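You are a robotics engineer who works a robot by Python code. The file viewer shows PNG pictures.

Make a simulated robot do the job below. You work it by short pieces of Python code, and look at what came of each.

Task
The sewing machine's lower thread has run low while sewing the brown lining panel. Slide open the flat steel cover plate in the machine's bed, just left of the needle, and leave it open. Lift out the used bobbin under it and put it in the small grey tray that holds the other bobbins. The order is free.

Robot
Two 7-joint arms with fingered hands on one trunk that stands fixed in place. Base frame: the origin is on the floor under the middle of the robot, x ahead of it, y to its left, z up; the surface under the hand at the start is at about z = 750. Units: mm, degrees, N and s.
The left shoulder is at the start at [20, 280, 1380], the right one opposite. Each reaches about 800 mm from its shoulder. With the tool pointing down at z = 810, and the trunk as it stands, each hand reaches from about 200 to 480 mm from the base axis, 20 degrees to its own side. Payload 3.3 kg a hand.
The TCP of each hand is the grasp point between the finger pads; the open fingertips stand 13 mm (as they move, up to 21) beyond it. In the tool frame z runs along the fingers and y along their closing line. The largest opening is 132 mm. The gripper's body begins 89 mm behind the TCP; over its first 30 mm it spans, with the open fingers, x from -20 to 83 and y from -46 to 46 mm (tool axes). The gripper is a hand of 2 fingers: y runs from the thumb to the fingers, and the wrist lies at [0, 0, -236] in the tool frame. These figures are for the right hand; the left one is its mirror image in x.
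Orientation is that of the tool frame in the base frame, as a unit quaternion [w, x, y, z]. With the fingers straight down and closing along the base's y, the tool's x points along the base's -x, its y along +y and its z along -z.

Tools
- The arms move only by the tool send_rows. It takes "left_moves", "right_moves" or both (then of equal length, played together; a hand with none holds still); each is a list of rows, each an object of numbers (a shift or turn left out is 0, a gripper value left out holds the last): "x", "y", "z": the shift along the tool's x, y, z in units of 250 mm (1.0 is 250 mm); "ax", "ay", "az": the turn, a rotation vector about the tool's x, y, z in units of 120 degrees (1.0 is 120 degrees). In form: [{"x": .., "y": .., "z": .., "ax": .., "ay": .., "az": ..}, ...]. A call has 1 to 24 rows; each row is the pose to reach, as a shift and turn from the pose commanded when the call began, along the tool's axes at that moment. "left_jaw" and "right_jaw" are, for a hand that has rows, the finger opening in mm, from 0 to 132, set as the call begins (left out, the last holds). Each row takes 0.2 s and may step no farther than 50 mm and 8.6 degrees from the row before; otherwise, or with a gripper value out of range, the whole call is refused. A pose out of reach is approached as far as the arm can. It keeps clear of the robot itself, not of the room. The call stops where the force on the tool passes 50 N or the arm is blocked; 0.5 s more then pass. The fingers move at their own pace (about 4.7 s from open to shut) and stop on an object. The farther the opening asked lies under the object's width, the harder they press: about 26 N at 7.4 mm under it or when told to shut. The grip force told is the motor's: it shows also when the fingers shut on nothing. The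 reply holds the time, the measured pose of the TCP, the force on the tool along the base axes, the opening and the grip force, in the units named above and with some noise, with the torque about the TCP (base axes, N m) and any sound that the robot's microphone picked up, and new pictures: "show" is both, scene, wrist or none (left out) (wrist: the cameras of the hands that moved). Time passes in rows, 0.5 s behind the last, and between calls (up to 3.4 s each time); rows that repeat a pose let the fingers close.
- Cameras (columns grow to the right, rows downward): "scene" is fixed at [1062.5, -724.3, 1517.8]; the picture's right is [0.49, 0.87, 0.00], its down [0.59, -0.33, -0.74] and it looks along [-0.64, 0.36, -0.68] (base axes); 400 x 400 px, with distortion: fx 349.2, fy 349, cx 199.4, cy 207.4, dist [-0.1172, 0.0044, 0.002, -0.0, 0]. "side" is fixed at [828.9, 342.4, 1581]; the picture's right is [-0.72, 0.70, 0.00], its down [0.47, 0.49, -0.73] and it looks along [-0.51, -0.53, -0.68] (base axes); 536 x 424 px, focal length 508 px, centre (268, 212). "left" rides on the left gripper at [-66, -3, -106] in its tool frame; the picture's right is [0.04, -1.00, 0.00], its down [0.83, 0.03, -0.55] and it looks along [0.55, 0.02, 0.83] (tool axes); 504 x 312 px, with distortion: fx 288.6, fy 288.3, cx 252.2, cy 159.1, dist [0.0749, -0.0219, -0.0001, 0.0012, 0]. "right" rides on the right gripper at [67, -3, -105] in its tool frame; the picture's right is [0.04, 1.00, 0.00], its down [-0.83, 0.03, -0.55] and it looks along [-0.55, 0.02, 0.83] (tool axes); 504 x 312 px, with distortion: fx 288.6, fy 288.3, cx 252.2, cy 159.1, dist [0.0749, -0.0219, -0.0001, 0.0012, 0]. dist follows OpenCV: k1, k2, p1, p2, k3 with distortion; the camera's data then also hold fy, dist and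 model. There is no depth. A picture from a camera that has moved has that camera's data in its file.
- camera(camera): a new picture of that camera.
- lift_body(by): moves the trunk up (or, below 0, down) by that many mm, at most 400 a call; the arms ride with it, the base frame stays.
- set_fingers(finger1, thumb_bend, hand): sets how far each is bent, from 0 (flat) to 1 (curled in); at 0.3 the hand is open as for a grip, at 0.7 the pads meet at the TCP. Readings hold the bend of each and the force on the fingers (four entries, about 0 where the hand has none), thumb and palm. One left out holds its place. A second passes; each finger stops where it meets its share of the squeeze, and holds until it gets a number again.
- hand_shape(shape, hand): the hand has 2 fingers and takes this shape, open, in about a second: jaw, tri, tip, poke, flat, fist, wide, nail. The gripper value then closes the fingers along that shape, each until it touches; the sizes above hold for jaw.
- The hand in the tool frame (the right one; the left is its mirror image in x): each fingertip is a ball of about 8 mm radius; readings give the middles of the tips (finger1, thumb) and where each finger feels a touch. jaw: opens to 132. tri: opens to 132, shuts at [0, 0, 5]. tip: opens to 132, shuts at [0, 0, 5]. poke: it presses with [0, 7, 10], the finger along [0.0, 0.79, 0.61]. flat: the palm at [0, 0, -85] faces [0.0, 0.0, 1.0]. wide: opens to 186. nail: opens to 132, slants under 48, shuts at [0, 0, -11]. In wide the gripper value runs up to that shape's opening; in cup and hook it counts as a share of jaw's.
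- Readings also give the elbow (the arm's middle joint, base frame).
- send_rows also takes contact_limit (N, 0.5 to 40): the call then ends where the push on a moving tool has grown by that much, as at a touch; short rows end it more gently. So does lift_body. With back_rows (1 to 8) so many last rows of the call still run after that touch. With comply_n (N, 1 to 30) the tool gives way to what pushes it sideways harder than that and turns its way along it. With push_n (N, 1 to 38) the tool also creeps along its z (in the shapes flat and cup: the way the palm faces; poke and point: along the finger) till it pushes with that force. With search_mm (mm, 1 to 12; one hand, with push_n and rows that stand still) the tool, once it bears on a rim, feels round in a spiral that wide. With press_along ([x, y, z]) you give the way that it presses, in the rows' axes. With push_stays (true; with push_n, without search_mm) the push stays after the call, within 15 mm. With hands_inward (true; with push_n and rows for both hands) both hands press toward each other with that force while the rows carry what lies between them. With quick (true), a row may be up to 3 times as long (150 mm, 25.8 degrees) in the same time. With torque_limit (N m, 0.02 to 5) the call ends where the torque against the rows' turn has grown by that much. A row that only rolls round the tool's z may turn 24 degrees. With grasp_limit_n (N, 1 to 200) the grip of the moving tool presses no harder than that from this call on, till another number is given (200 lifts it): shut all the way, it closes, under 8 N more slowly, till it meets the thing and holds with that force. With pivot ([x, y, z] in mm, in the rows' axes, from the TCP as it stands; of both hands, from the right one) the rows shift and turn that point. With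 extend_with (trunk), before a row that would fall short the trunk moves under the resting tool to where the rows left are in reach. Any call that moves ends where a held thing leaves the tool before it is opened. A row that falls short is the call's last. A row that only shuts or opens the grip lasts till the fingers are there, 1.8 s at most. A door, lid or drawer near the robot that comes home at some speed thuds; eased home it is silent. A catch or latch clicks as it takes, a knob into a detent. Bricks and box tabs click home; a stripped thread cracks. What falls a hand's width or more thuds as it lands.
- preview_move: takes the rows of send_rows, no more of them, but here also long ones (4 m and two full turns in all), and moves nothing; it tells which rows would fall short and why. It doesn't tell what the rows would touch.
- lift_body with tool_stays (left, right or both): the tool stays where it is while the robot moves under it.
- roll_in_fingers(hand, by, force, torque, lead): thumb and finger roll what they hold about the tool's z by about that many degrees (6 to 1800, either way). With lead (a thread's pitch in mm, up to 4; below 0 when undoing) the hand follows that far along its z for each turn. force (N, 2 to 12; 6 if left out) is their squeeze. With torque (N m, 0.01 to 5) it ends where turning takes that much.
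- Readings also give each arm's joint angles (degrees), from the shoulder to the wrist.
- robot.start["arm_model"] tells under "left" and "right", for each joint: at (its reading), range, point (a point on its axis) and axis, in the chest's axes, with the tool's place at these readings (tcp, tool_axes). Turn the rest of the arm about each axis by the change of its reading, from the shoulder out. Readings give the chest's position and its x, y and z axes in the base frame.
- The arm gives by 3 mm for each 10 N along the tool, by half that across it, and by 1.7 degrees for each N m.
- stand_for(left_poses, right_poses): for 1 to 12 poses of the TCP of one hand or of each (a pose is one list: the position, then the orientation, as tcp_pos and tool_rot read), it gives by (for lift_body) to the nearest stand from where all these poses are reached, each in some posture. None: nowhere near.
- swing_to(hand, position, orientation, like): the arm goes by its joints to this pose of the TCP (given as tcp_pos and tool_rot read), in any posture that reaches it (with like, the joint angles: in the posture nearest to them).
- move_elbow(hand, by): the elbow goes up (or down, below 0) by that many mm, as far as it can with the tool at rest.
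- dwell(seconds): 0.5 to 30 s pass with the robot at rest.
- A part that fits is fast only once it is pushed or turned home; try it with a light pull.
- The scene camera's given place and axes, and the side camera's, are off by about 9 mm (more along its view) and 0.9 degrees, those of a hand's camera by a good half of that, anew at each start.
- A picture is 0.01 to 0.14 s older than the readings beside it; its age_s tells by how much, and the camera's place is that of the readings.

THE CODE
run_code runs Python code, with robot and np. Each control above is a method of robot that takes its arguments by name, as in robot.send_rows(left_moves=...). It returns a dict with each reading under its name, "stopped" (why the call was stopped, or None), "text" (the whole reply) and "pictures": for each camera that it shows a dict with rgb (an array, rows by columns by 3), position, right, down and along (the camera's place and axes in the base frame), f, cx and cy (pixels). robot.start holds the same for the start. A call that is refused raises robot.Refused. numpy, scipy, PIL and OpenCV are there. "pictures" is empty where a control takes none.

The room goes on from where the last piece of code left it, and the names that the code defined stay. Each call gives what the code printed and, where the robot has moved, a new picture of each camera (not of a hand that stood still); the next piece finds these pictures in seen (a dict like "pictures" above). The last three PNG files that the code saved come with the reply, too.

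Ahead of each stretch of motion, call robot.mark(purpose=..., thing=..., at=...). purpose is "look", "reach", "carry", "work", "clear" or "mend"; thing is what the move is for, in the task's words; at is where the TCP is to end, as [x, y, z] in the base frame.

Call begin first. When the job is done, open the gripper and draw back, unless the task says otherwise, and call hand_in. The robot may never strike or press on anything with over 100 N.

Request:
begin()

```text
The code runs in /workdir/runs/start0.
t: 0.0
left_tcp_pos: [351.8, 278.7, 944.2]
left_tool_rot: [0.0, 0.0, 1.0, 0.001]
left_wrist_force: [0.1, -0.6, -0.2]
left_torque: [-0.04, 0.0, -0.01]
left_grip_width: 132.2
left_gripper_force: 0.0
left_shape: jaw
left_bend: [0.3, 0.3]
left_finger forces: [0.1, 0.0, 0.0, 0.0, 0.0, 0.0]
left_fingertips: [[-0.3, 73.1, 4.7], [-0.3, -75.1, 4.6]]
left_joint angles: [8.8, 3.1, -4.8, 105.9, 9.1, -114.5, 86.0]
left_elbow: [91.6, 293.5, 1096.1]
right_tcp_pos: [299.4, -364.2, 943.8]
right_tool_rot: [-0.001, 0.0, 1.0, 0.001]
right_wrist_force: [-0.6, 0.3, 0.2]
right_torque: [-0.01, -0.01, 0.01]
right_grip_width: 132.1
right_gripper_force: 0.0
right_shape: jaw
right_bend: [0.3, 0.3]
right_finger forces: [0.0, 0.1, 0.0, 0.0, 0.0, 0.0]
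right_fingertips: [[0.3, 73.8, 4.8], [-0.5, -74.3, 4.7]]
right_joint angles: [52.9, 57.8, -70.6, 108.8, -83.6, -22.1, 46.4]
right_elbow: [169.5, -511.8, 1278.9]
trunk travel left (down, up): [-661.0, 100.0]
chest position: [4.9, -0.8, 1378.8]
chest axes: [[1.0, 0.0, -0.0044], [0.0, 1.0, 0.001], [0.0044, -0.001, 1.0]]
at 0 s; pictures: scene, right, left, side
```

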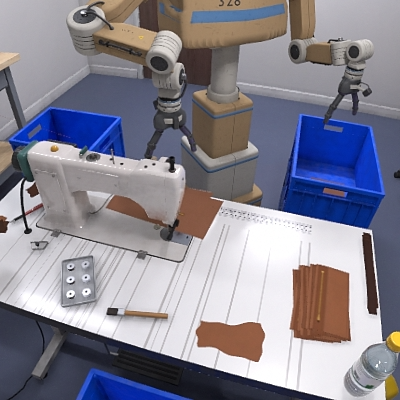

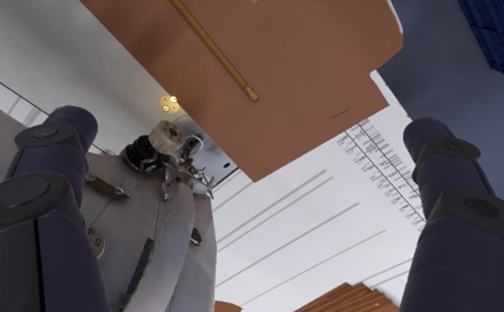

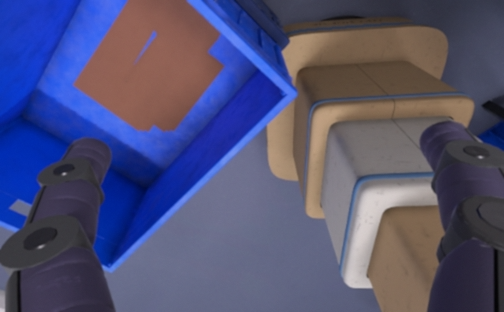

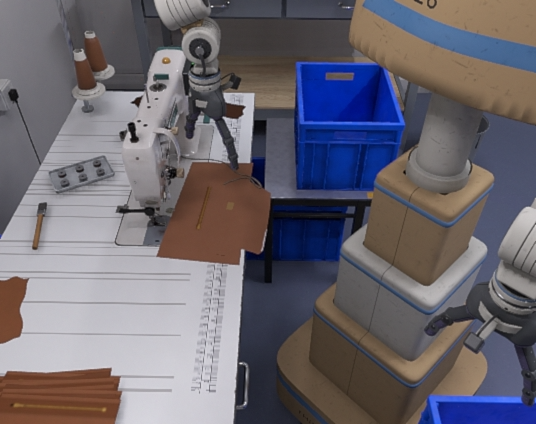

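```python
from PIL import Image
import cv2
print(robot.start.keys())
print(robot.start['arm_model'])
for k,p in robot.start['pictures'].items():
    print(k,{a:b for a,b in p.items() if a!='rgb'})
def stack(cam,n=8):
    ims=[]
    for i in range(n):
        r=robot.camera(camera=cam)
        p=r['pictures'][cam]
        ims.append(p['rgb'].astype(float))
    p=dict(p); p['rgb']=np.clip(np.mean(ims,0),0,255).astype(np.uint8)
    return p
def crop(p,box,s,name):
    im=Image.fromarray(p['rgb']).crop(box)
    im=im.resize((int(im.width*s),int(im.height*s)),Image.BICUBIC); im.save(name)
S0=stack('scene');D0=stack('side');R0=stack('right')
crop(S0,(0,120,240,360),4,'a.png')
crop(D0,(30,100,290,290),4,'b.png')
crop(R0,(0,0,504,312),2.5,'c.png')
```

```text
dict_keys(['stopped', 'text', 't', 'left_tcp_pos', 'left_tool_rot', 'left_wrist_force', 'left_torque', 'left_grip_width', 'left_gripper_force', 'left_shape', 'left_bend', 'left_finger forces', 'left_fingertips', 'left_joint angles', 'left_elbow', 'right_tcp_pos', 'right_tool_rot', 'right_wrist_force', 'right_torque', 'right_grip_width', 'right_gripper_force', 'right_shape', 'right_bend', 'right_finger forces', 'right_fingertips', 'right_joint angles', 'right_elbow', 'trunk travel left (down, up)', 'chest position', 'chest axes', 'pictures', 'arm_model'])
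{'left': {'at': [8.81, 3.1, -4.78, 105.91, 9.12, -114.53, 85.95], 'range': [[-66.0, 170.0], [-23.0, 147.0], [-147.0, 147.0], [2.0, 144.0], [-84.0, 84.0], [-115.0, 115.0], [-172.0, 172.0]], 'point': [[16.2, 215.5, 0.7], [16.2, 281.6, 0.7], [29.8, 286.2, -85.5], [89.4, 294.7, -282.3], [280.4, 276.8, -225.7], [344.4, 281.4, -195.9], [344.8, 281.3, -250.9]], 'axis': [[0.0, -1.0, 0.001], [0.9878, 0.0001, 0.1558], [-0.1556, -0.0531, 0.9864], [-0.0738, -0.9951, -0.0652], [-0.4197, -0.0283, 0.9072], [0.0704, -0.9975, 0.0014], [-0.0062, 0.001, 1.0]], 'slides': [False, False, False, False, False, False, False], 'tcp': [345.9, 281.1, -432.3], 'tool_axes': [[-1.0, 0.0002, -0.0062], [0.0002, 1.0, -0.001], [0.0062, -0.001, -1.0]]}, 'right': {'at': [52.87, 57.81, -70.6, 108.85, -83.61, -22.13, 46.44], 'range': [[-66.0, 170.0], [-23.0, 147.0], [-147.0, 147.0], [2.0, 144.0], [-84.0, 84.0], [-115.0, 115.0], [-172.0, 172.0]], 'point': [[16.2, -212.8, 1.2], [16.2, -278.9, 1.2], [53.4, -352.8, -26.7], [163.8, -511.2, -97.9], [312.6, -381.0, -128.4], [293.7, -362.7, -194.1], [294.0, -362.7, -249.1]], 'axis': [[0.0, -1.0, 0.001], [-0.6015, -0.0008, -0.7989], [0.4256, -0.8466, -0.3196], [0.3427, -0.1761, 0.9228], [0.6734, -0.6389, -0.372], [0.6892, 0.7246, 0.003], [0.0057, -0.0013, -1.0]], 'slides': [False, False, False, False, False, False, False], 'tcp': [295.0, -363.0, -430.4], 'tool_axes': [[-1.0, 0.0001, -0.0057], [0.0001, 1.0, -0.0013], [0.0057, -0.0013, -1.0]]}}
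scene {'position': array([1062.5, -724.3, 1517.8]), 'right': array([0.4909, 0.8712, 0.    ]), 'down': array([ 0.5887, -0.3317, -0.7372]), 'along': array([-0.6422,  0.3619, -0.6757]), 'f': 349.2, 'cx': 199.4, 'cy': 207.4, 'fy': 349.0, 'dist': array([-0.1172,  0.0044,  0.002 , -0.    ,  0.    ]), 'model': 'radial', 'age_s': 0.1}
right {'position': array([ 233.2, -368.1, 1052.3]), 'right': array([-0.0411,  0.9992,  0.001 ]), 'down': array([0.8334, 0.0337, 0.5516]), 'along': array([ 0.5511,  0.0235, -0.8341]), 'f': 288.6, 'cx': 252.2, 'cy': 159.1, 'fy': 288.3, 'dist': array([ 0.0749, -0.0219, -0.0001,  0.0012,  0.    ]), 'model': 'radial', 'age_s': 0.046}
left {'position': array([ 417.3,  276.6, 1049.1]), 'right': array([-3.930e-02, -9.993e-01, -2.000e-04]), 'down': array([-0.8322,  0.0327,  0.5535]), 'along': array([-0.5531,  0.022 , -0.8328]), 'f': 288.6, 'cx': 252.2, 'cy': 159.1, 'fy': 288.3, 'dist': array([ 0.0749, -0.0219, -0.0001,  0.0012,  0.    ]), 'model': 'radial', 'age_s': 0.046}
side {'position': array([ 828.9,  342.4, 1581. ]), 'right': array([-0.7173,  0.6967,  0.    ]), 'down': array([ 0.4747,  0.4888, -0.7319]), 'along': array([-0.51  , -0.525 , -0.6814]), 'f': 508.5, 'cx': 268.0, 'cy': 212.0, 'age_s': 0.062}
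at 0 s; pictures: a.png, b.png, c.png
```

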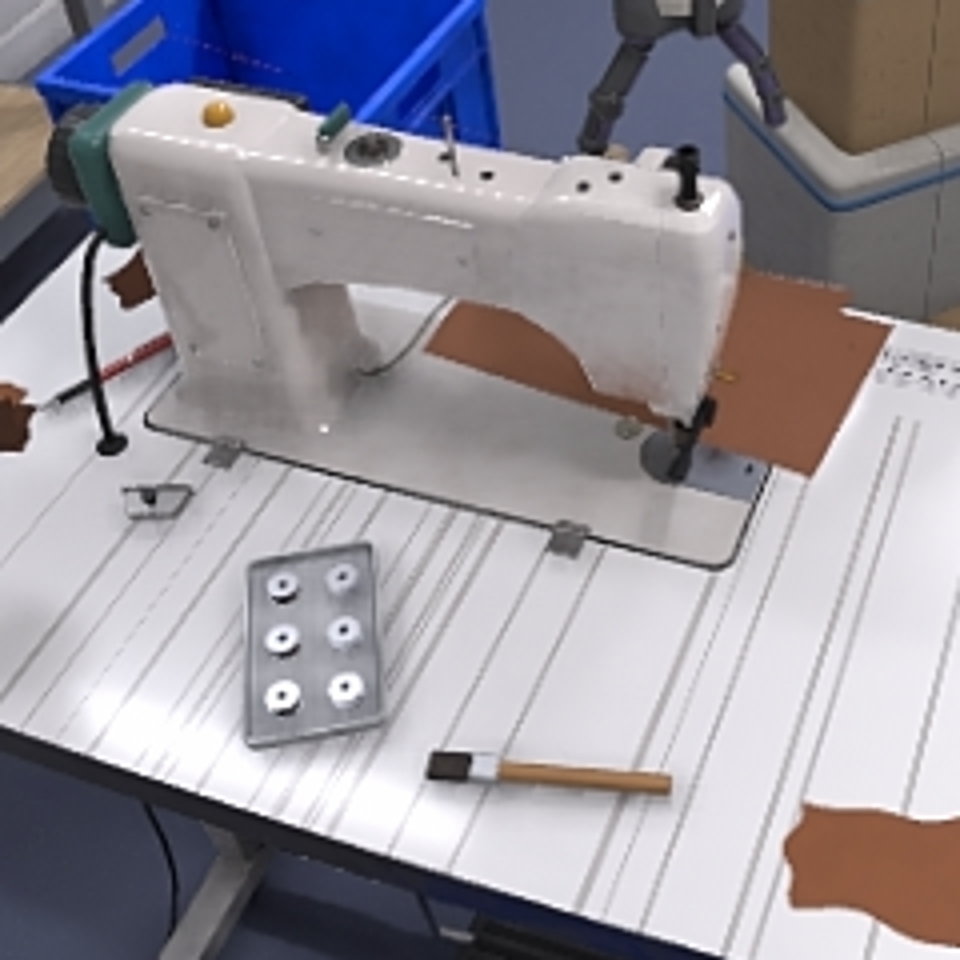

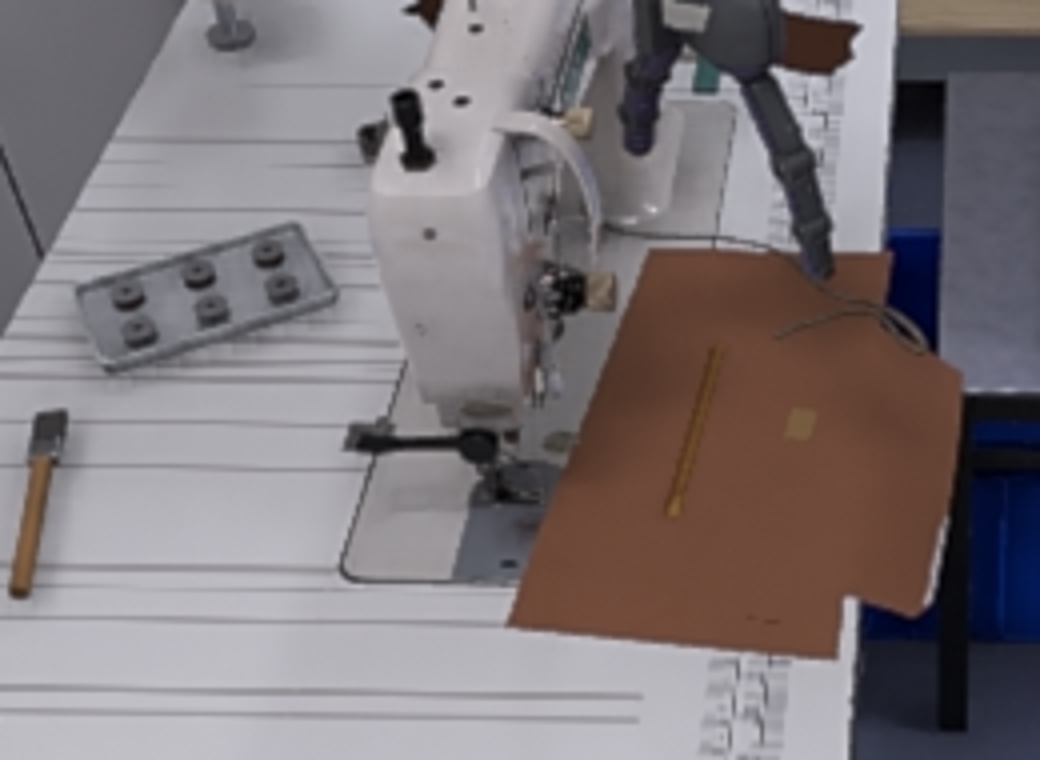

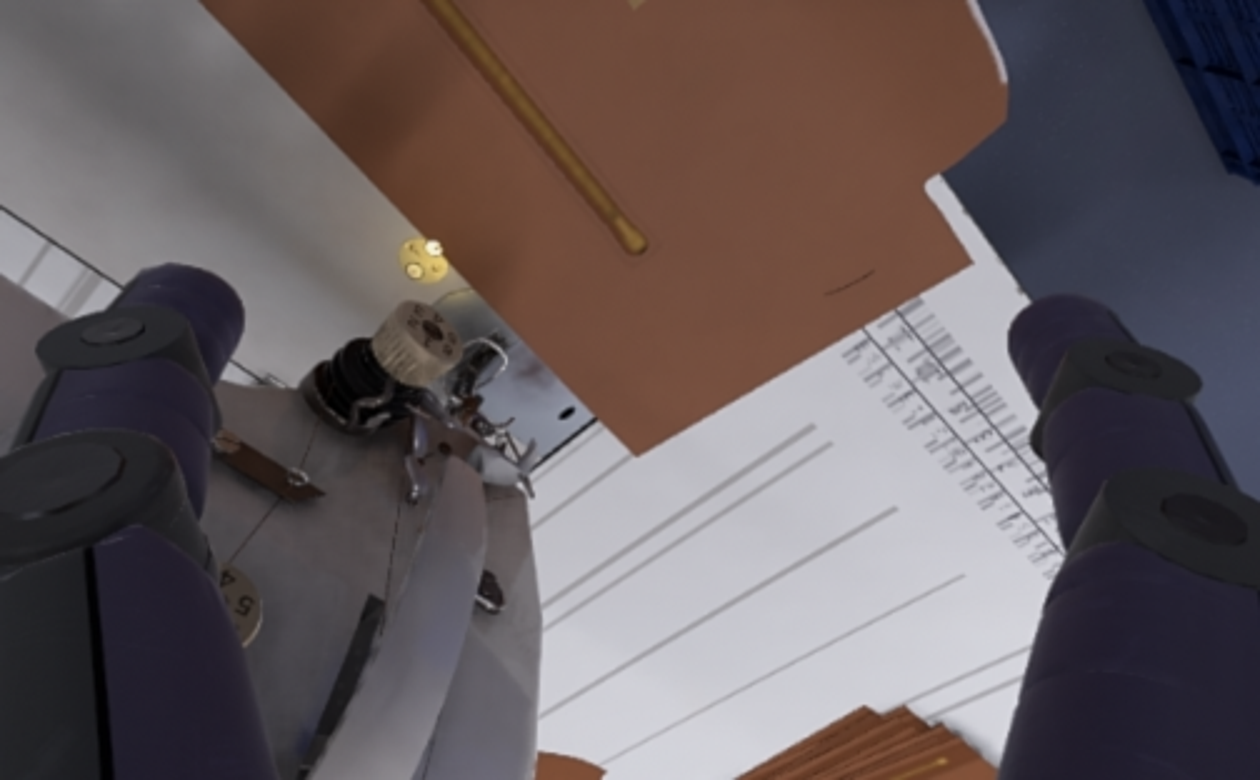

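```python
from scipy.spatial.transform import Rotation as Rot, Slerp
np.set_printoptions(precision=1,suppress=True)
def Kd(p):
    K=np.array([[p['f'],0,p['cx']],[0,p.get('fy',p['f']),p['cy']],[0,0,1.]])
    return K,np.array(p.get('dist',np.zeros(5)),float)
def Rc(p): return np.array([p['right'],p['down'],p['along']],float).T
def ray(p,uv):
    K,d=Kd(p)
    n=cv2.undistortPointsIter(np.array([[uv]],float),K,d,None,None,(3,50,1e-9))[0,0]
    v=Rc(p)@np.array([n[0],n[1],1]); return np.array(p['position'],float),v/np.linalg.norm(v)
def onz(p,uv,z):
    o,v=ray(p,uv); return o+v*(z-o[2])/v[2]
def proj(p,P):
    K,d=Kd(p); P=np.atleast_2d(np.array(P,float))
    c=(P-p['position'])@Rc(p)
    return cv2.projectPoints(c,np.zeros(3),np.zeros(3),K,d)[0][:,0]
def tri(obs):
    A=np.zeros((3,3));b=np.zeros(3);rs=[]
    for p,uv in obs:
        o,v=ray(p,uv);M=np.eye(3)-np.outer(v,v);A+=M;b+=M@o;rs.append((o,M))
    X=np.linalg.solve(A,b); return X,[round(float(np.linalg.norm(M@(X-o))),1) for o,M in rs]
def un(box,s,u,v): return (box[0]+(u+.5)/s-.5, box[1]+(v+.5)/s-.5)
crop(S0,(140,200,220,280),12,'a.png')
crop(D0,(105,175,185,255),12,'b.png')
crop(R0,(150,85,270,205),8,'c.png')
```

```text
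at 0 s; pictures: a.png, b.png, c.png
```

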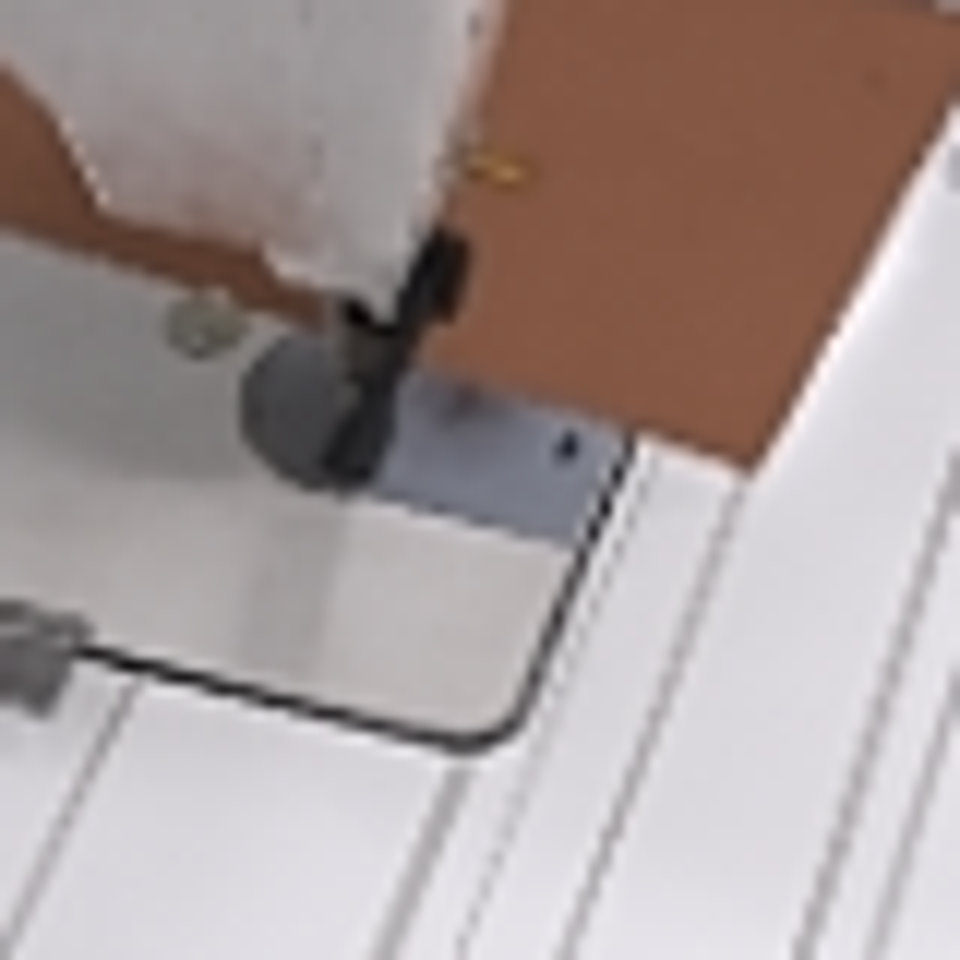

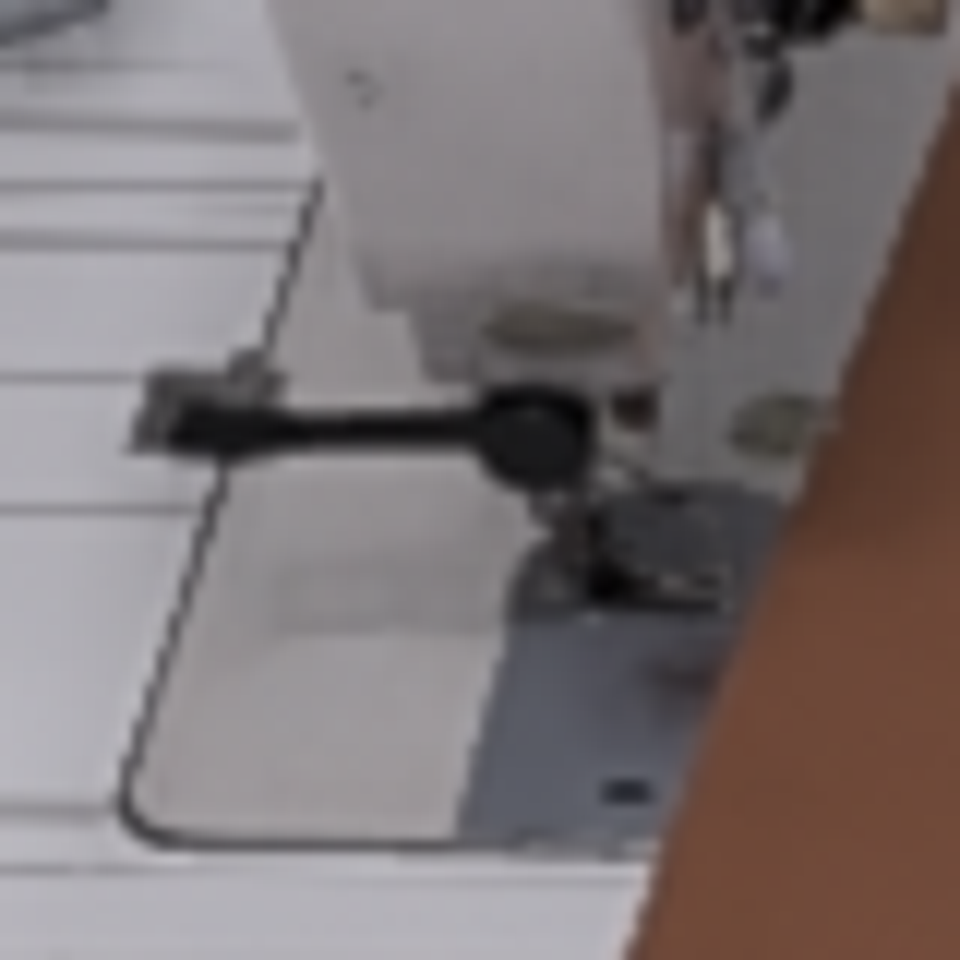

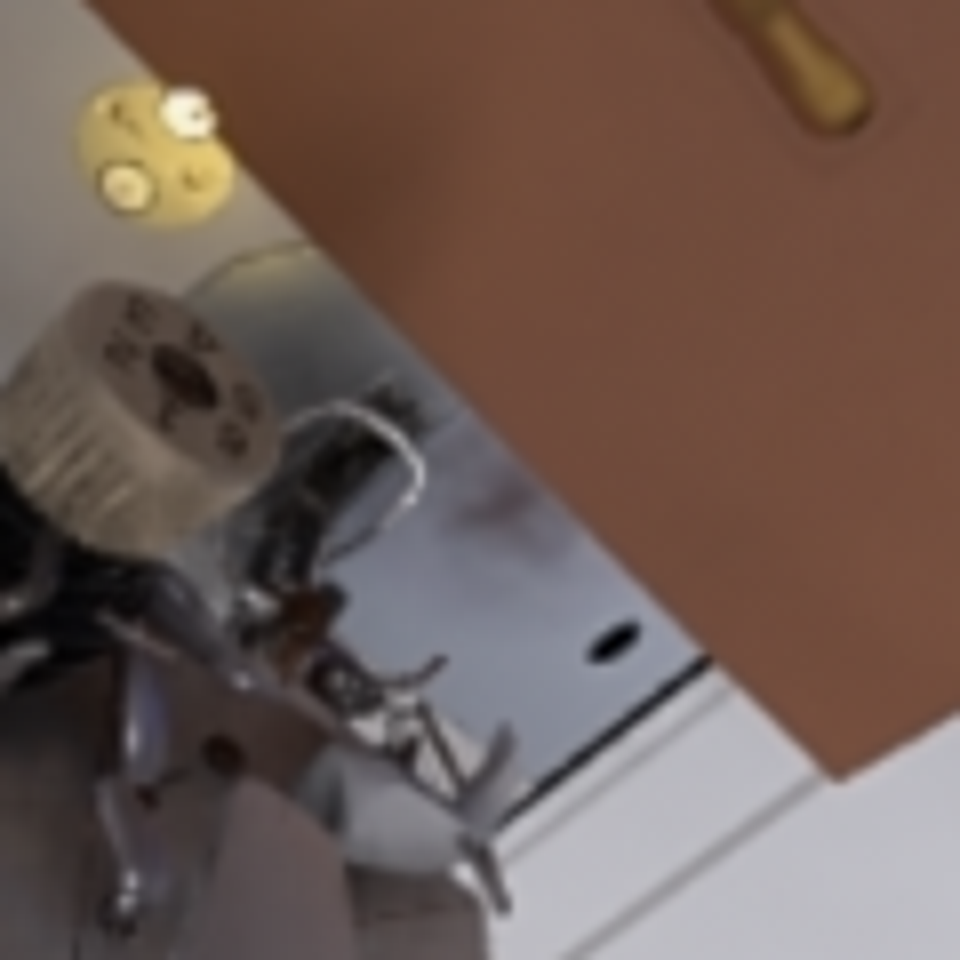

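```python
bs=((140,200),12);bd=((105,175),12);br=((150,85),8)
bs4=((0,120),4);bd4=((30,100),4);br2=((0,0),2.5)
pts={
'nick':[(S0,un(*bs,568,445)),(D0,un(*bd,626,790)),(R0,un(*br,613,642))],
'corner':[(S0,un(*bs,752,478)),(D0,un(*bd4,507,627)),(R0,un(*br,838,783))],
'brass':[(S0,un(*bs,205,325)),(D0,un(*bd,783,427)),(R0,un(*br,156,153))],
'corner2':[(S0,un(*bs4,893,325)),(D0,un(*bd4,838,658)),(R0,un(*br2,973,263))],
'zipend':[(S0,un(*bs,520,172)),(D0,un(*bd4,673,512)),(R0,un(*br,840,110))],
'plcorner':[(S0,un(*bs,578,550)),(D0,un(*bd,455,838))],
'b1':[(S0,un(*bs4,283,585)),(D0,un(*bd4,268,250))],
'b2':[(S0,un(*bs4,343,576)),(D0,un(*bd4,283,285))],
'b3':[(S0,un(*bs4,282,638)),(D0,un(*bd4,198,270))],
'b4':[(S0,un(*bs4,344,629)),(D0,un(*bd4,212,306))],
'b5':[(S0,un(*bs4,282,695)),(D0,un(*bd4,127,291))],
'b6':[(S0,un(*bs4,345,686)),(D0,un(*bd4,138,328))],
'brush':[(S0,un(*bs4,670,784)),(D0,un(*bd4,20,592))],
'topscrew':[(S0,un(*bs4,688,150)),(D0,un(*bd4,404,95))],
'lever0':[(S0,un(*bs,440,275)),(D0,un(*bd,537,440))],
'lever1':[(S0,un(*bs,345,470)),(D0,un(*bd,170,428))],
'tension':[(R0,un(*br,185,378)),(D0,un(*bd4,612,292))],
'facescrew':[(S0,un(*bs4,732,236)),(D0,un(*bd4,430,234))],
'facescrew2':[(S0,un(*bs,474,25)),(D0,un(*bd,362,87))],
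}
for k,o in pts.items():
    X,e=tri(o); print(k,X,e,[onz(p,uv,750)[:2] for p,uv in o])
```

```text
nick [ 442.8 -403.2  753.2] [13.8, 11.2, 11.2] [array([ 426.9, -409. ]), array([ 453.2, -405.7]), array([ 443. , -392.3])]
corner [ 470.7 -366.5  750.2] [13.7, 10.7, 11.3] [array([ 458.9, -374.6]), array([ 482., -366.]), array([ 469.9, -355.3])]
brass [ 362.8 -465.1  753.3] [14.2, 10.0, 11.1] [array([ 344.4, -470.6]), array([ 371.9, -467.4]), array([ 363.2, -454.5])]
corner2 [ 355.3 -224.2  752.8] [11.4, 11.5, 9.5] [array([ 343.1, -229.3]), array([ 366.8, -222.8]), array([ 355.4, -212.4])]
zipend [ 351.8 -370.3  755.7] [12.8, 10.8, 9.9] [array([ 333.5, -374. ]), array([ 360.8, -373.1]), array([ 352.7, -360.3])]
plcorner [ 473.2 -423.7  751.9] [10.6, 10.6] [array([ 458.7, -423.1]), array([ 483.4, -417.7])]
b1 [ 399.  -743.1  770.6] [10.7, 10.7] [array([ 366.2, -746.2]), array([ 399.8, -758.7])]
b2 [ 410.7 -704.4  769.8] [10.9, 10.9] [array([ 378.9, -706.1]), array([ 412.3, -718.3])]
b3 [ 442.9 -754.9  771.2] [10.9, 10.9] [array([ 411. , -758.5]), array([ 444.3, -771.7])]
b4 [ 454.5 -716.3  770. ] [10.9, 10.9] [array([ 424. , -718.6]), array([ 456.8, -731. ])]
b5 [ 486.6 -766.3  771.3] [10.8, 10.8] [array([ 456.3, -770.4]), array([ 488.8, -783.8])]
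b6 [ 498.9 -728.5  770.4] [11.2, 11.2] [array([ 469.3, -731.2]), array([ 502.1, -743.8])]
brush [ 653.  -574.9  758.8] [10.8, 10.8] [array([ 636.1, -574.8]), array([ 661.6, -576.9])]
topscrew [ 433.5 -441.9 1042.8] [6.6, 6.6] [array([  28.2, -265.1]), array([ 230.3, -855.6])]
lever0 [ 433.3 -438.   818. ] [9.9, 9.9] [array([ 357.8, -409.9]), array([ 409.5, -498.5])]
lever1 [ 481.1 -485.2  821. ] [10.3, 10.3] [array([ 407.3, -461. ]), array([ 460.3, -552.8])]
tension [ 339.9 -427.3  866. ] [6.7, 6.7] [array([ 398.3, -454.6]), array([ 261.8, -561.9])]
facescrew [ 445.6 -420.5  977.8] [7.1, 7.1] [array([ 170.3, -290.5]), array([ 311.9, -698.1])]
facescrew2 [ 453.5 -436.6  913.2] [8.1, 8.1] [array([ 274.9, -358. ]), array([ 372.7, -617.2])]
at 0 s; pictures: none, as the robot has not moved
```

```python
st=robot.start
def Rq(q): return Rot.from_quat([q[1],q[2],q[3],q[0]]).as_matrix()
def qR(R):
    q=Rot.from_matrix(R).as_quat(); return [float(q[3]),float(q[0]),float(q[1]),float(q[2])]
def tips(r,h): 
    return np.array(r[h+'_tcp_pos'])+np.array(r[h+'_fingertips'])@Rq(r[h+'_tool_rot']).T
from PIL import ImageDraw
def cropm(p,box,s,name,P=None,rad=None,lines=None):
    im=Image.fromarray(p['rgb']).crop(box)
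    im=im.resize((int(im.width*s),int(im.height*s)),Image.BICUBIC)
    d=ImageDraw.Draw(im)
    f=lambda uv:((uv[0]-box[0]+.5)*s-.5,(uv[1]-box[1]+.5)*s-.5)
    if P is not None:
        for X,uv in zip(np.atleast_2d(P),proj(p,P)):
            x,y=f(uv); r=3 if rad is None else rad*p['f']/np.dot(X-p['position'],p['along'])*s
            d.ellipse([x-r,y-r,x+r,y+r],outline=(0,255,0))
    if lines is not None:
        for L in lines:
            d.line([f(uv) for uv in proj(p,L)],fill=(255,0,0))
    if name: im.save(name)
    return im
T=np.vstack([tips(st,'right'),tips(st,'left')])
a=cropm(S0,(130,90,210,170),7,None,T,8);b=cropm(S0,(305,60,385,140),7,None,T,8)
c=cropm(D0,(170,100,250,180),7,None,T,8);d=cropm(D0,(416,300,536,420),560/120,None,T,8)
im=Image.new('RGB',(1120,1120));im.paste(a,(0,0));im.paste(b,(560,0));im.paste(c,(0,560));im.paste(d,(560,560));im.save('a.png')
cropm(R0,(0,0,504,312),2.5,'b.png',T[:2],8)
L0=stack('left')
cropm(L0,(0,0,504,312),2.5,'c.png',T[2:],8)
```

```text
at 0 s; pictures: a.png, b.png, c.png
```

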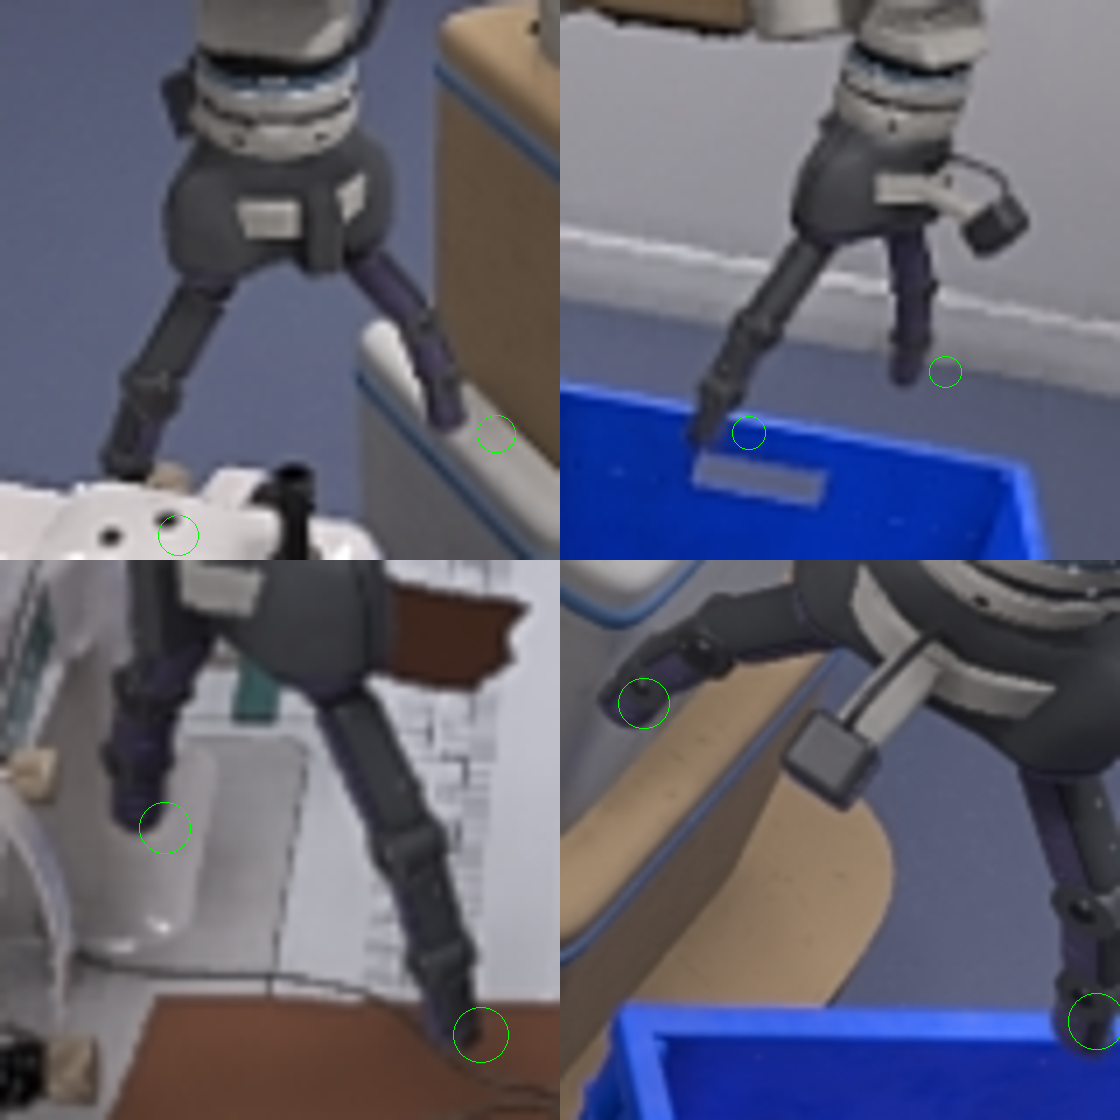

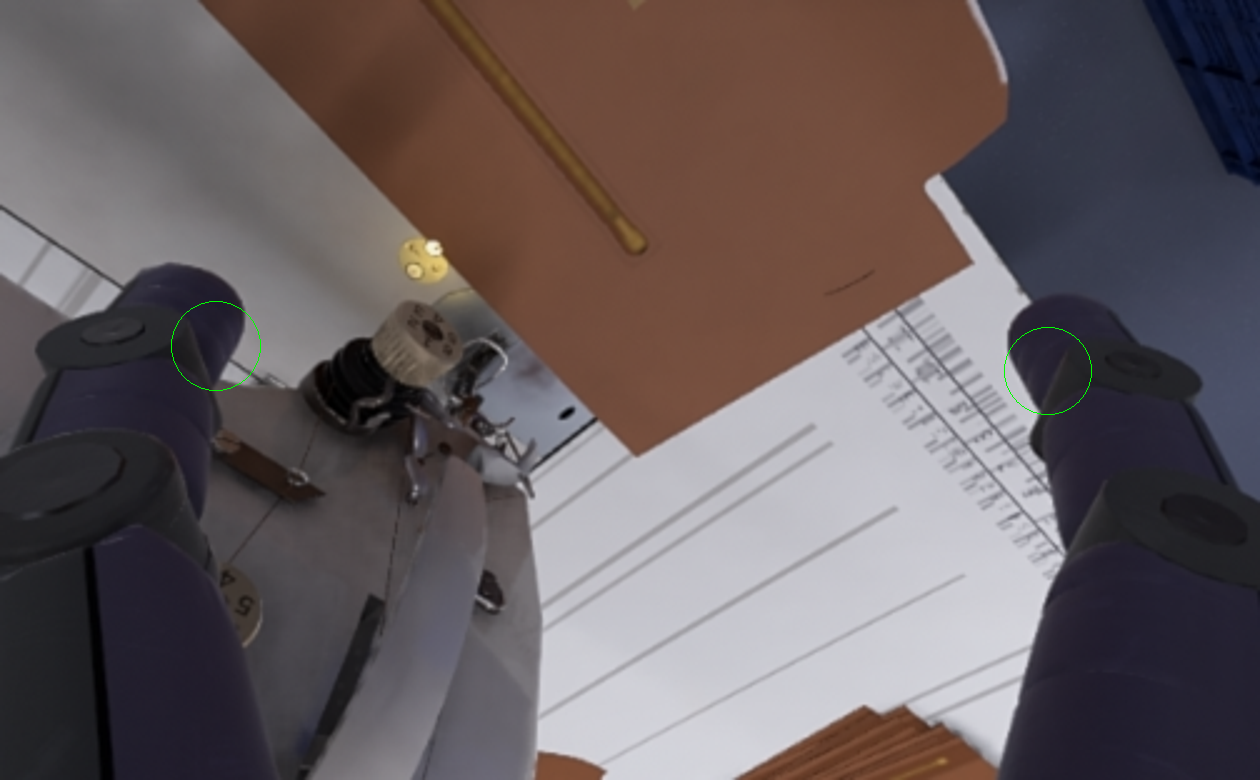

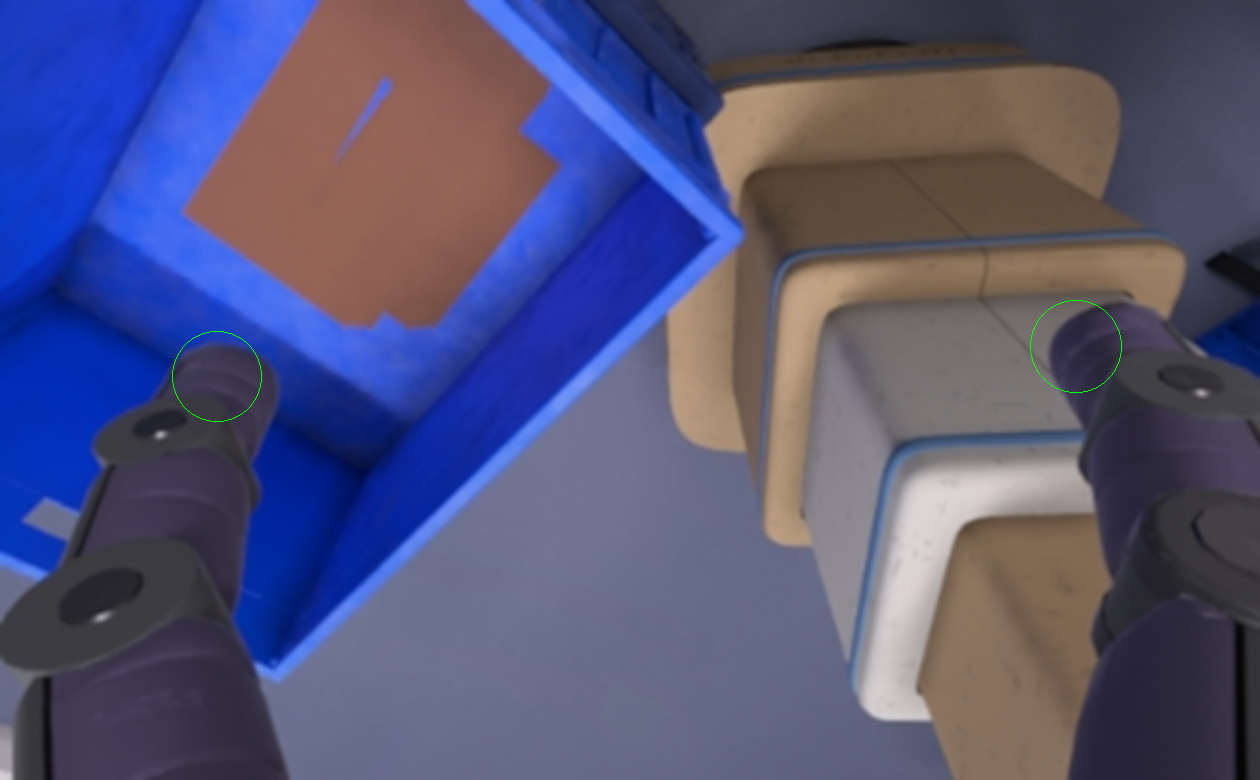

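```python
from scipy.optimize import least_squares
S0['cam']='scene';D0['cam']='side';R0['cam']='right'
cams=['scene','side','right']
CAL={c:np.zeros(6) for c in cams}
def cal(p,C=None):
    C=CAL if C is None else C
    d=C[p['cam']]; R=Rc(p); q=dict(p)
    q['position']=np.array(p['position'])+R@d[:3]
    R2=R@Rot.from_rotvec(np.radians(d[3:])).as_matrix()
    q['right'],q['down'],q['along']=R2.T
    return q
known=[(S0,un((130,90),7,446,412),T[0],.7),(S0,un((305,60),7,345,370),T[2],.7),(S0,un((305,60),7,145,428),T[3],.7),
(D0,un((170,100),7,136,245),T[1],.7),(D0,un((170,100),7,455,467),T[0],.7),(D0,un((416,300),560/120,64,145),T[3],1),(D0,un((416,300),560/120,525,465),T[2],1),
(R0,un(*br2,195,312),T[1],3),(R0,un(*br2,1055,338),T[0],3)]
flat=['nick','corner','brass','corner2','plcorner']
def BA(pts,known,flat,z0=(750,5)):
    names=list(pts)
    X0=np.array([tri([(cal(p),uv) for p,uv in pts[n]])[0] for n in names])
    def res(x):
        C={c:x[6*i:6*i+6] for i,c in enumerate(cams)}; zt=x[18]; X=x[19:].reshape(-1,3); r=[]
        for c in cams:
            k=.55 if c=='right' else 1
            r+=list(C[c]/(k*np.array([6,6,10,.6,.6,.6])))
        for n,P in zip(names,X):
            for p,uv in pts[n]: r+=list((proj(cal(p,C),P)[0]-uv)/.5)
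            if n in flat: r.append((P[2]-zt)/1.)
        r.append((zt-z0[0])/z0[1])
        for p,uv,P,s in known: r+=list((proj(cal(p,C),P)[0]-uv)/s)
        return np.array(r)
    x0=np.r_[np.concatenate([CAL[c] for c in cams]),z0[0],X0.ravel()]
    s=least_squares(res,x0,loss='soft_l1')
    for i,c in enumerate(cams): CAL[c]=s.x[6*i:6*i+6]
    print('cost',s.cost,'zt',s.x[18]); print({c:np.round(v,2).tolist() for c,v in CAL.items()})
    return dict(zip(names,s.x[19:].reshape(-1,3)))
X=BA(pts,known,flat)
for k in X: print(k,X[k],tri([(cal(p),uv) for p,uv in pts[k]])[1])
```

```text
cost 9.74144319547041 zt 750.336656985279
{'scene': [7.19, 0.24, 4.98, -0.39, 0.92, -0.88], 'side': [1.63, 0.94, 8.2, -0.14, 0.34, -0.26], 'right': [1.25, 5.18, 4.31, -0.1, -0.2, 0.18]}
nick [ 449.2 -392.1  750.8] [0.1, 0.3, 0.2]
corner [ 477.2 -355.2  749.6] [0.8, 0.7, 0.7]
brass [ 369.3 -453.6  750.7] [0.1, 0.3, 0.3]
corner2 [ 363.  -212.5  750.4] [0.7, 0.6, 0.5]
zipend [ 358.7 -359.6  752.5] [0.7, 0.1, 0.6]
plcorner [ 478.9 -405.1  750.2] [0.2, 0.2]
b1 [ 402.6 -724.5  761.1] [0.2, 0.2]
b2 [ 414.5 -685.8  761.1] [0.0, 0.0]
b3 [ 446.1 -736.5  761.6] [0.0, 0.0]
b4 [ 457.9 -697.8  761.2] [0.1, 0.1]
b5 [ 489.4 -748.   761.6] [0.0, 0.0]
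b6 [ 501.8 -710.1  761.4] [0.4, 0.4]
brush [ 655.8 -556.4  753.8] [0.2, 0.2]
topscrew [ 436.4 -425.9 1036.9] [0.0, 0.0]
lever0 [ 438.5 -420.2  814.5] [0.1, 0.1]
lever1 [ 485.5 -467.1  816.6] [0.5, 0.5]
tension [ 340.4 -419.9  867.9] [0.2, 0.2]
facescrew [ 449.3 -404.   973.1] [0.4, 0.4]
facescrew2 [ 457.5 -419.5  908.9] [0.4, 0.4]
at 0 s; pictures: none, as the robot has not moved
```

```python
Sc,Dc,Rc0=cal(S0),cal(D0),cal(R0)
a=onz(Sc,un(*bs4,160,428),750.3);b=onz(Sc,un(*bs4,710,568),750.3);print(a,b,np.degrees(np.arctan2(*(b-a)[1::-1])))
a=onz(Dc,un(*bd,190,845),750.3);b=onz(Dc,un(*bd,640,845),750.3);print(a,b,np.degrees(np.arctan2(*(b-a)[1::-1])))
ang=46.
def setframe(o,ang):
    global O,M
    O=np.array(o,float);c,s=np.cos(np.radians(ang)),np.sin(np.radians(ang))
    M=np.array([[c,-s,0],[s,c,0],[0,0,1]])
setframe([449.2,-392.1,750.3],46)
def W(m): return O+np.array(m,float)@M.T
def m_(w): return (np.array(w,float)-O)@M
def ortho(p,ur,vr,z,s,name=None,grid=20):
    us=np.arange(ur[0],ur[1],1/s);vs=np.arange(vr[1],vr[0],-1/s)
    U,V=np.meshgrid(us,vs);P=W(np.c_[U.ravel(),V.ravel(),np.full(U.size,z)])
    K,d=Kd(p);c=(P-p['position'])@Rc(p);x=c[:,0]/c[:,2];y=c[:,1]/c[:,2];r2=x*x+y*y
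    k=1+d[0]*r2+d[1]*r2*r2
    xd=x*k+2*d[2]*x*y+d[3]*(r2+2*x*x);yd=y*k+d[2]*(r2+2*y*y)+2*d[3]*x*y
    mx=(K[0,0]*xd+K[0,2]);my=(K[1,1]*yd+K[1,2]);mx[(r2>2)|(c[:,2]<0)]=-10
    im=Image.fromarray(cv2.remap(p['rgb'],mx.reshape(U.shape).astype('f'),my.reshape(U.shape).astype('f'),cv2.INTER_CUBIC))
    d=ImageDraw.Draw(im)
    for u in range(int(np.ceil(ur[0]/grid))*grid,int(ur[1]),grid):
        d.text(((u-ur[0])*s,0),str(u),fill=(255,0,0))
        for v in range(int(np.ceil(vr[0]/grid))*grid,int(vr[1]),grid):
            x,y=(u-ur[0])*s,(vr[1]-v)*s; d.ellipse([x-1,y-1,x+1,y+1],fill=(0,255,0)); d.text((0,y),str(v),fill=(255,0,0))
    if name: im.save(name)
    return im
ortho(Sc,(-140,120),(-130,110),0,4,'a.png');ortho(Dc,(-140,120),(-130,110),0,4,'b.png');ortho(Rc0,(-140,120),(-130,110),0,4,'c.png')
for k in X: print(k,m_(X[k]))
```

```text
[ 199.2 -771.6  750.3] [ 517.6 -459.   750.3] 44.47192860428752
[ 515.  -437.1  750.3] [ 455.2 -379.7  750.3] 136.15553625965572
nick [ 0.  -0.   0.5]
corner [46.   5.5 -0.7]
brass [-99.7  14.7   0.4]
corner2 [ 69.3 186.8   0.1]
zipend [-39.5  87.6   2.2]
plcorner [ 11.2 -30.4  -0.1]
b1 [-271.5 -197.4   10.8]
b2 [-235.3 -179.1   10.8]
b3 [-249.9 -237.    11.3]
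b4 [-213.9 -218.6   10.9]
b5 [-228.1 -276.2   11.3]
b6 [-192.2 -258.7   11.1]
brush [  25.3 -262.8    3.5]
topscrew [-33.2 -14.3 286.6]
lever0 [-27.6 -11.8  64.2]
lever1 [-28.8 -78.2  66.3]
tension [-95.6  59.  117.6]
facescrew [ -8.5  -8.3 222.8]
facescrew2 [-13.9 -25.  158.6]
at 0 s; pictures: a.png, b.png, c.png
```

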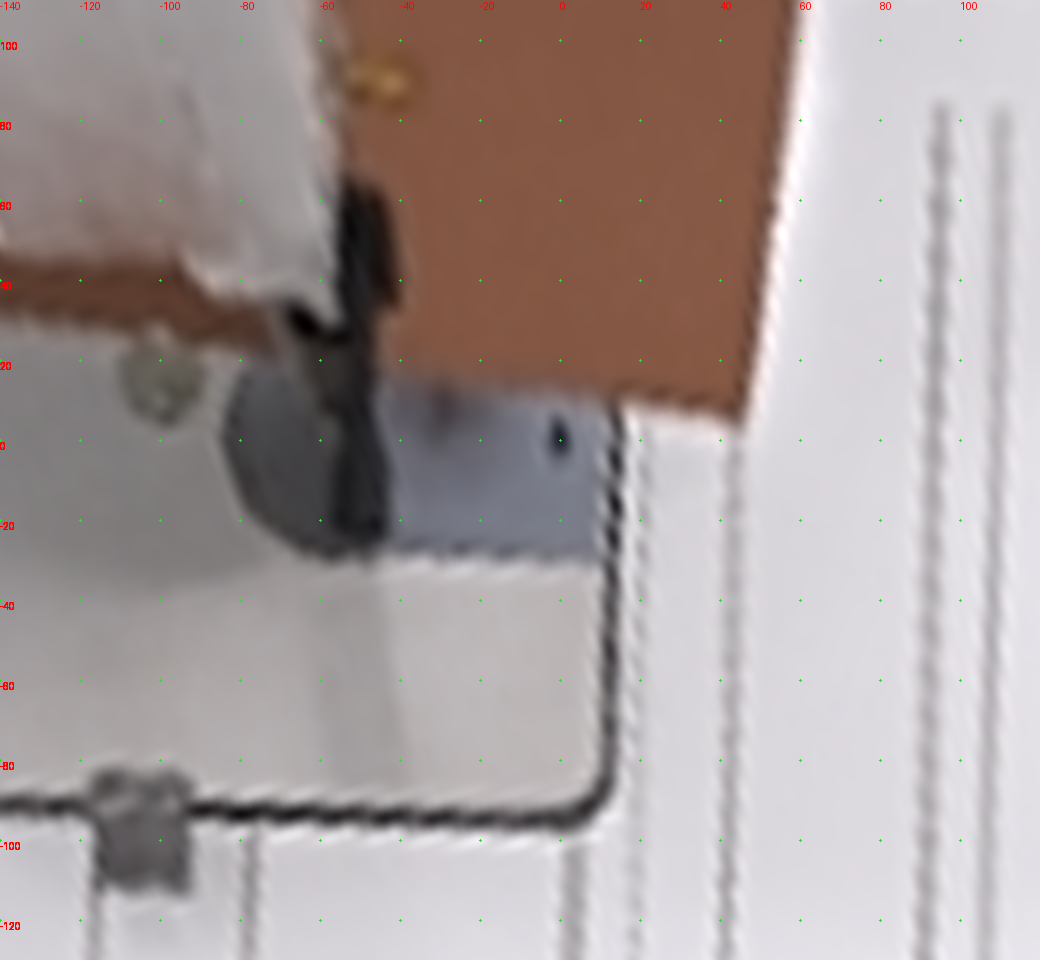

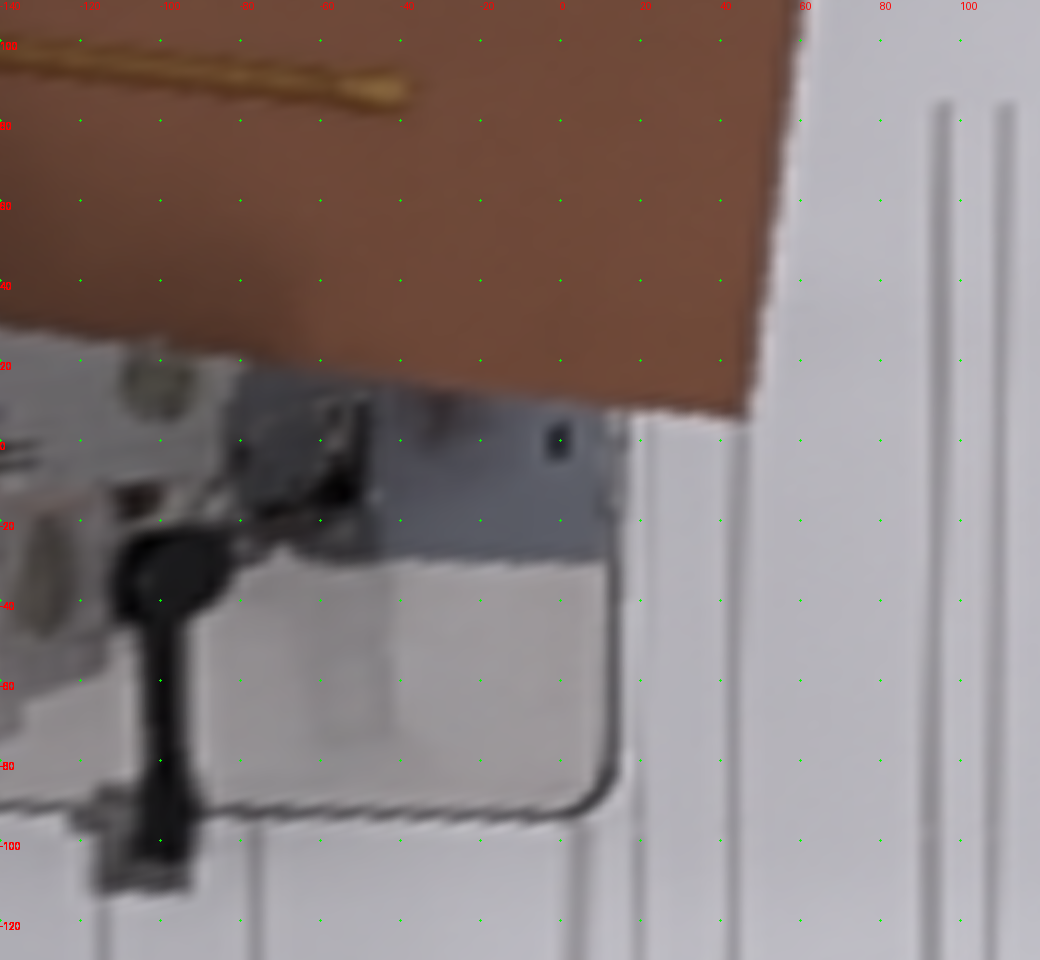

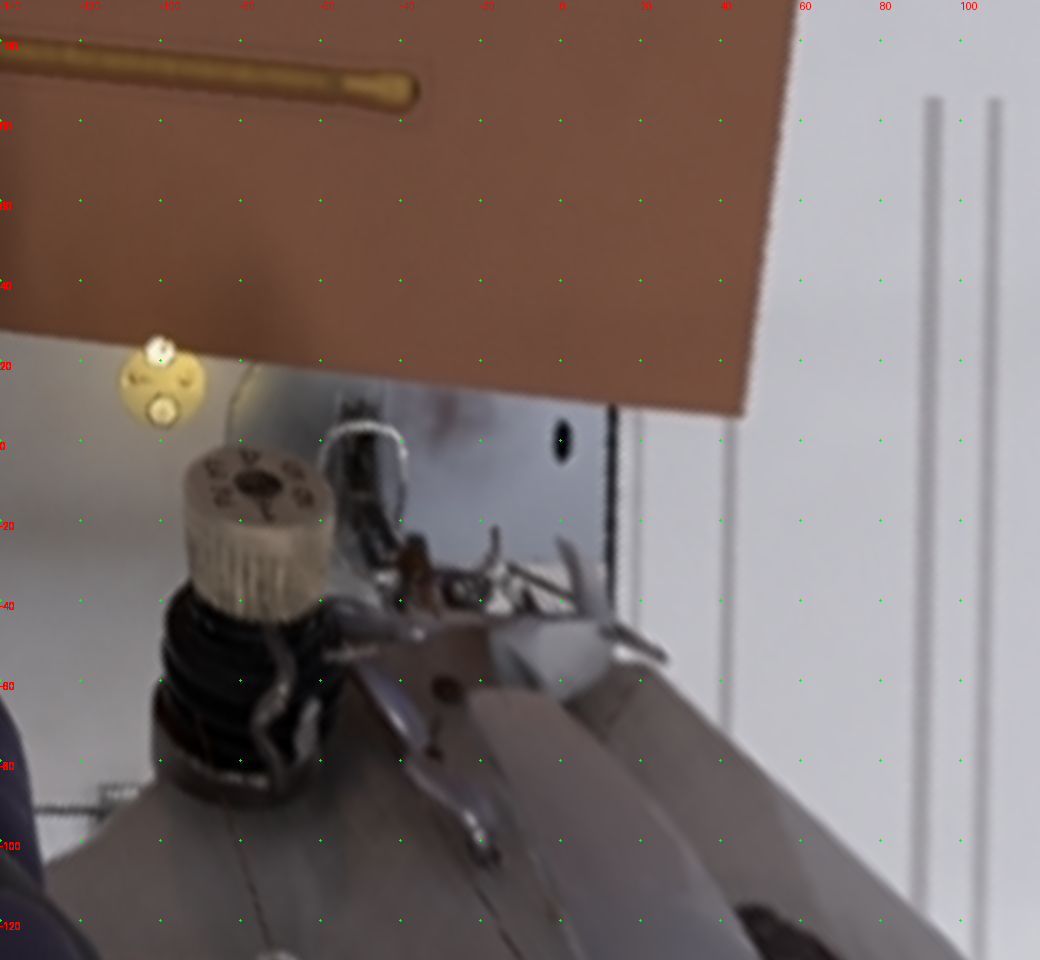

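```python
setframe([449.2,-392.1,750.3],44.9)
crop(S0,(0,125,200,245),6,'a.png')
crop(D0,(105,35,215,175),7,'b.png')
AM=st['arm_model']['right']
def FK(q,chest=None,axes=None):
    chest=np.array(st['chest position'] if chest is None else chest);A=np.array(st['chest axes'] if axes is None else axes).T
    R=np.eye(3);t=np.zeros(3);J=[];AX=[];Rs=[]
    for i in range(7):
        p=np.array(AM['point'][i]);a=np.array(AM['axis'][i]);a=a/np.linalg.norm(a)
        J.append(R@p+t);AX.append(R@a)
        Ri=Rot.from_rotvec(a*np.radians(q[i]-AM['at'][i])).as_matrix()
        t=t+R@(p-Ri@p);R=R@Ri
    tcp=R@np.array(AM['tcp'])+t;Rt=R@np.array(AM['tool_axes']).T
    return chest+A@tcp,A@Rt,chest+np.array(J)@A.T,np.array(AX)@A.T
p,R,J,AX=FK(AM['at']);print(p,R,J)
cropm(Sc,(55,0,215,160),6,'c.png',J,None,[np.vstack([J,p])]+[np.array([J[i]-40*AX[i],J[i]+40*AX[i]]) for i in (3,4,5)])
```

```text
[ 298.  -363.4  946.7] [[-1.  0.  0.]
 [ 0.  1. -0.]
 [-0. -0. -1.]] [[  21.1 -213.6 1379.7]
 [  21.1 -279.7 1379.6]
 [  58.2 -353.6 1351.5]
 [ 168.3 -511.9 1279.7]
 [ 316.9 -381.7 1248.6]
 [ 297.7 -363.3 1183. ]
 [ 297.8 -363.3 1128. ]]
at 0 s; pictures: a.png, b.png, c.png
```

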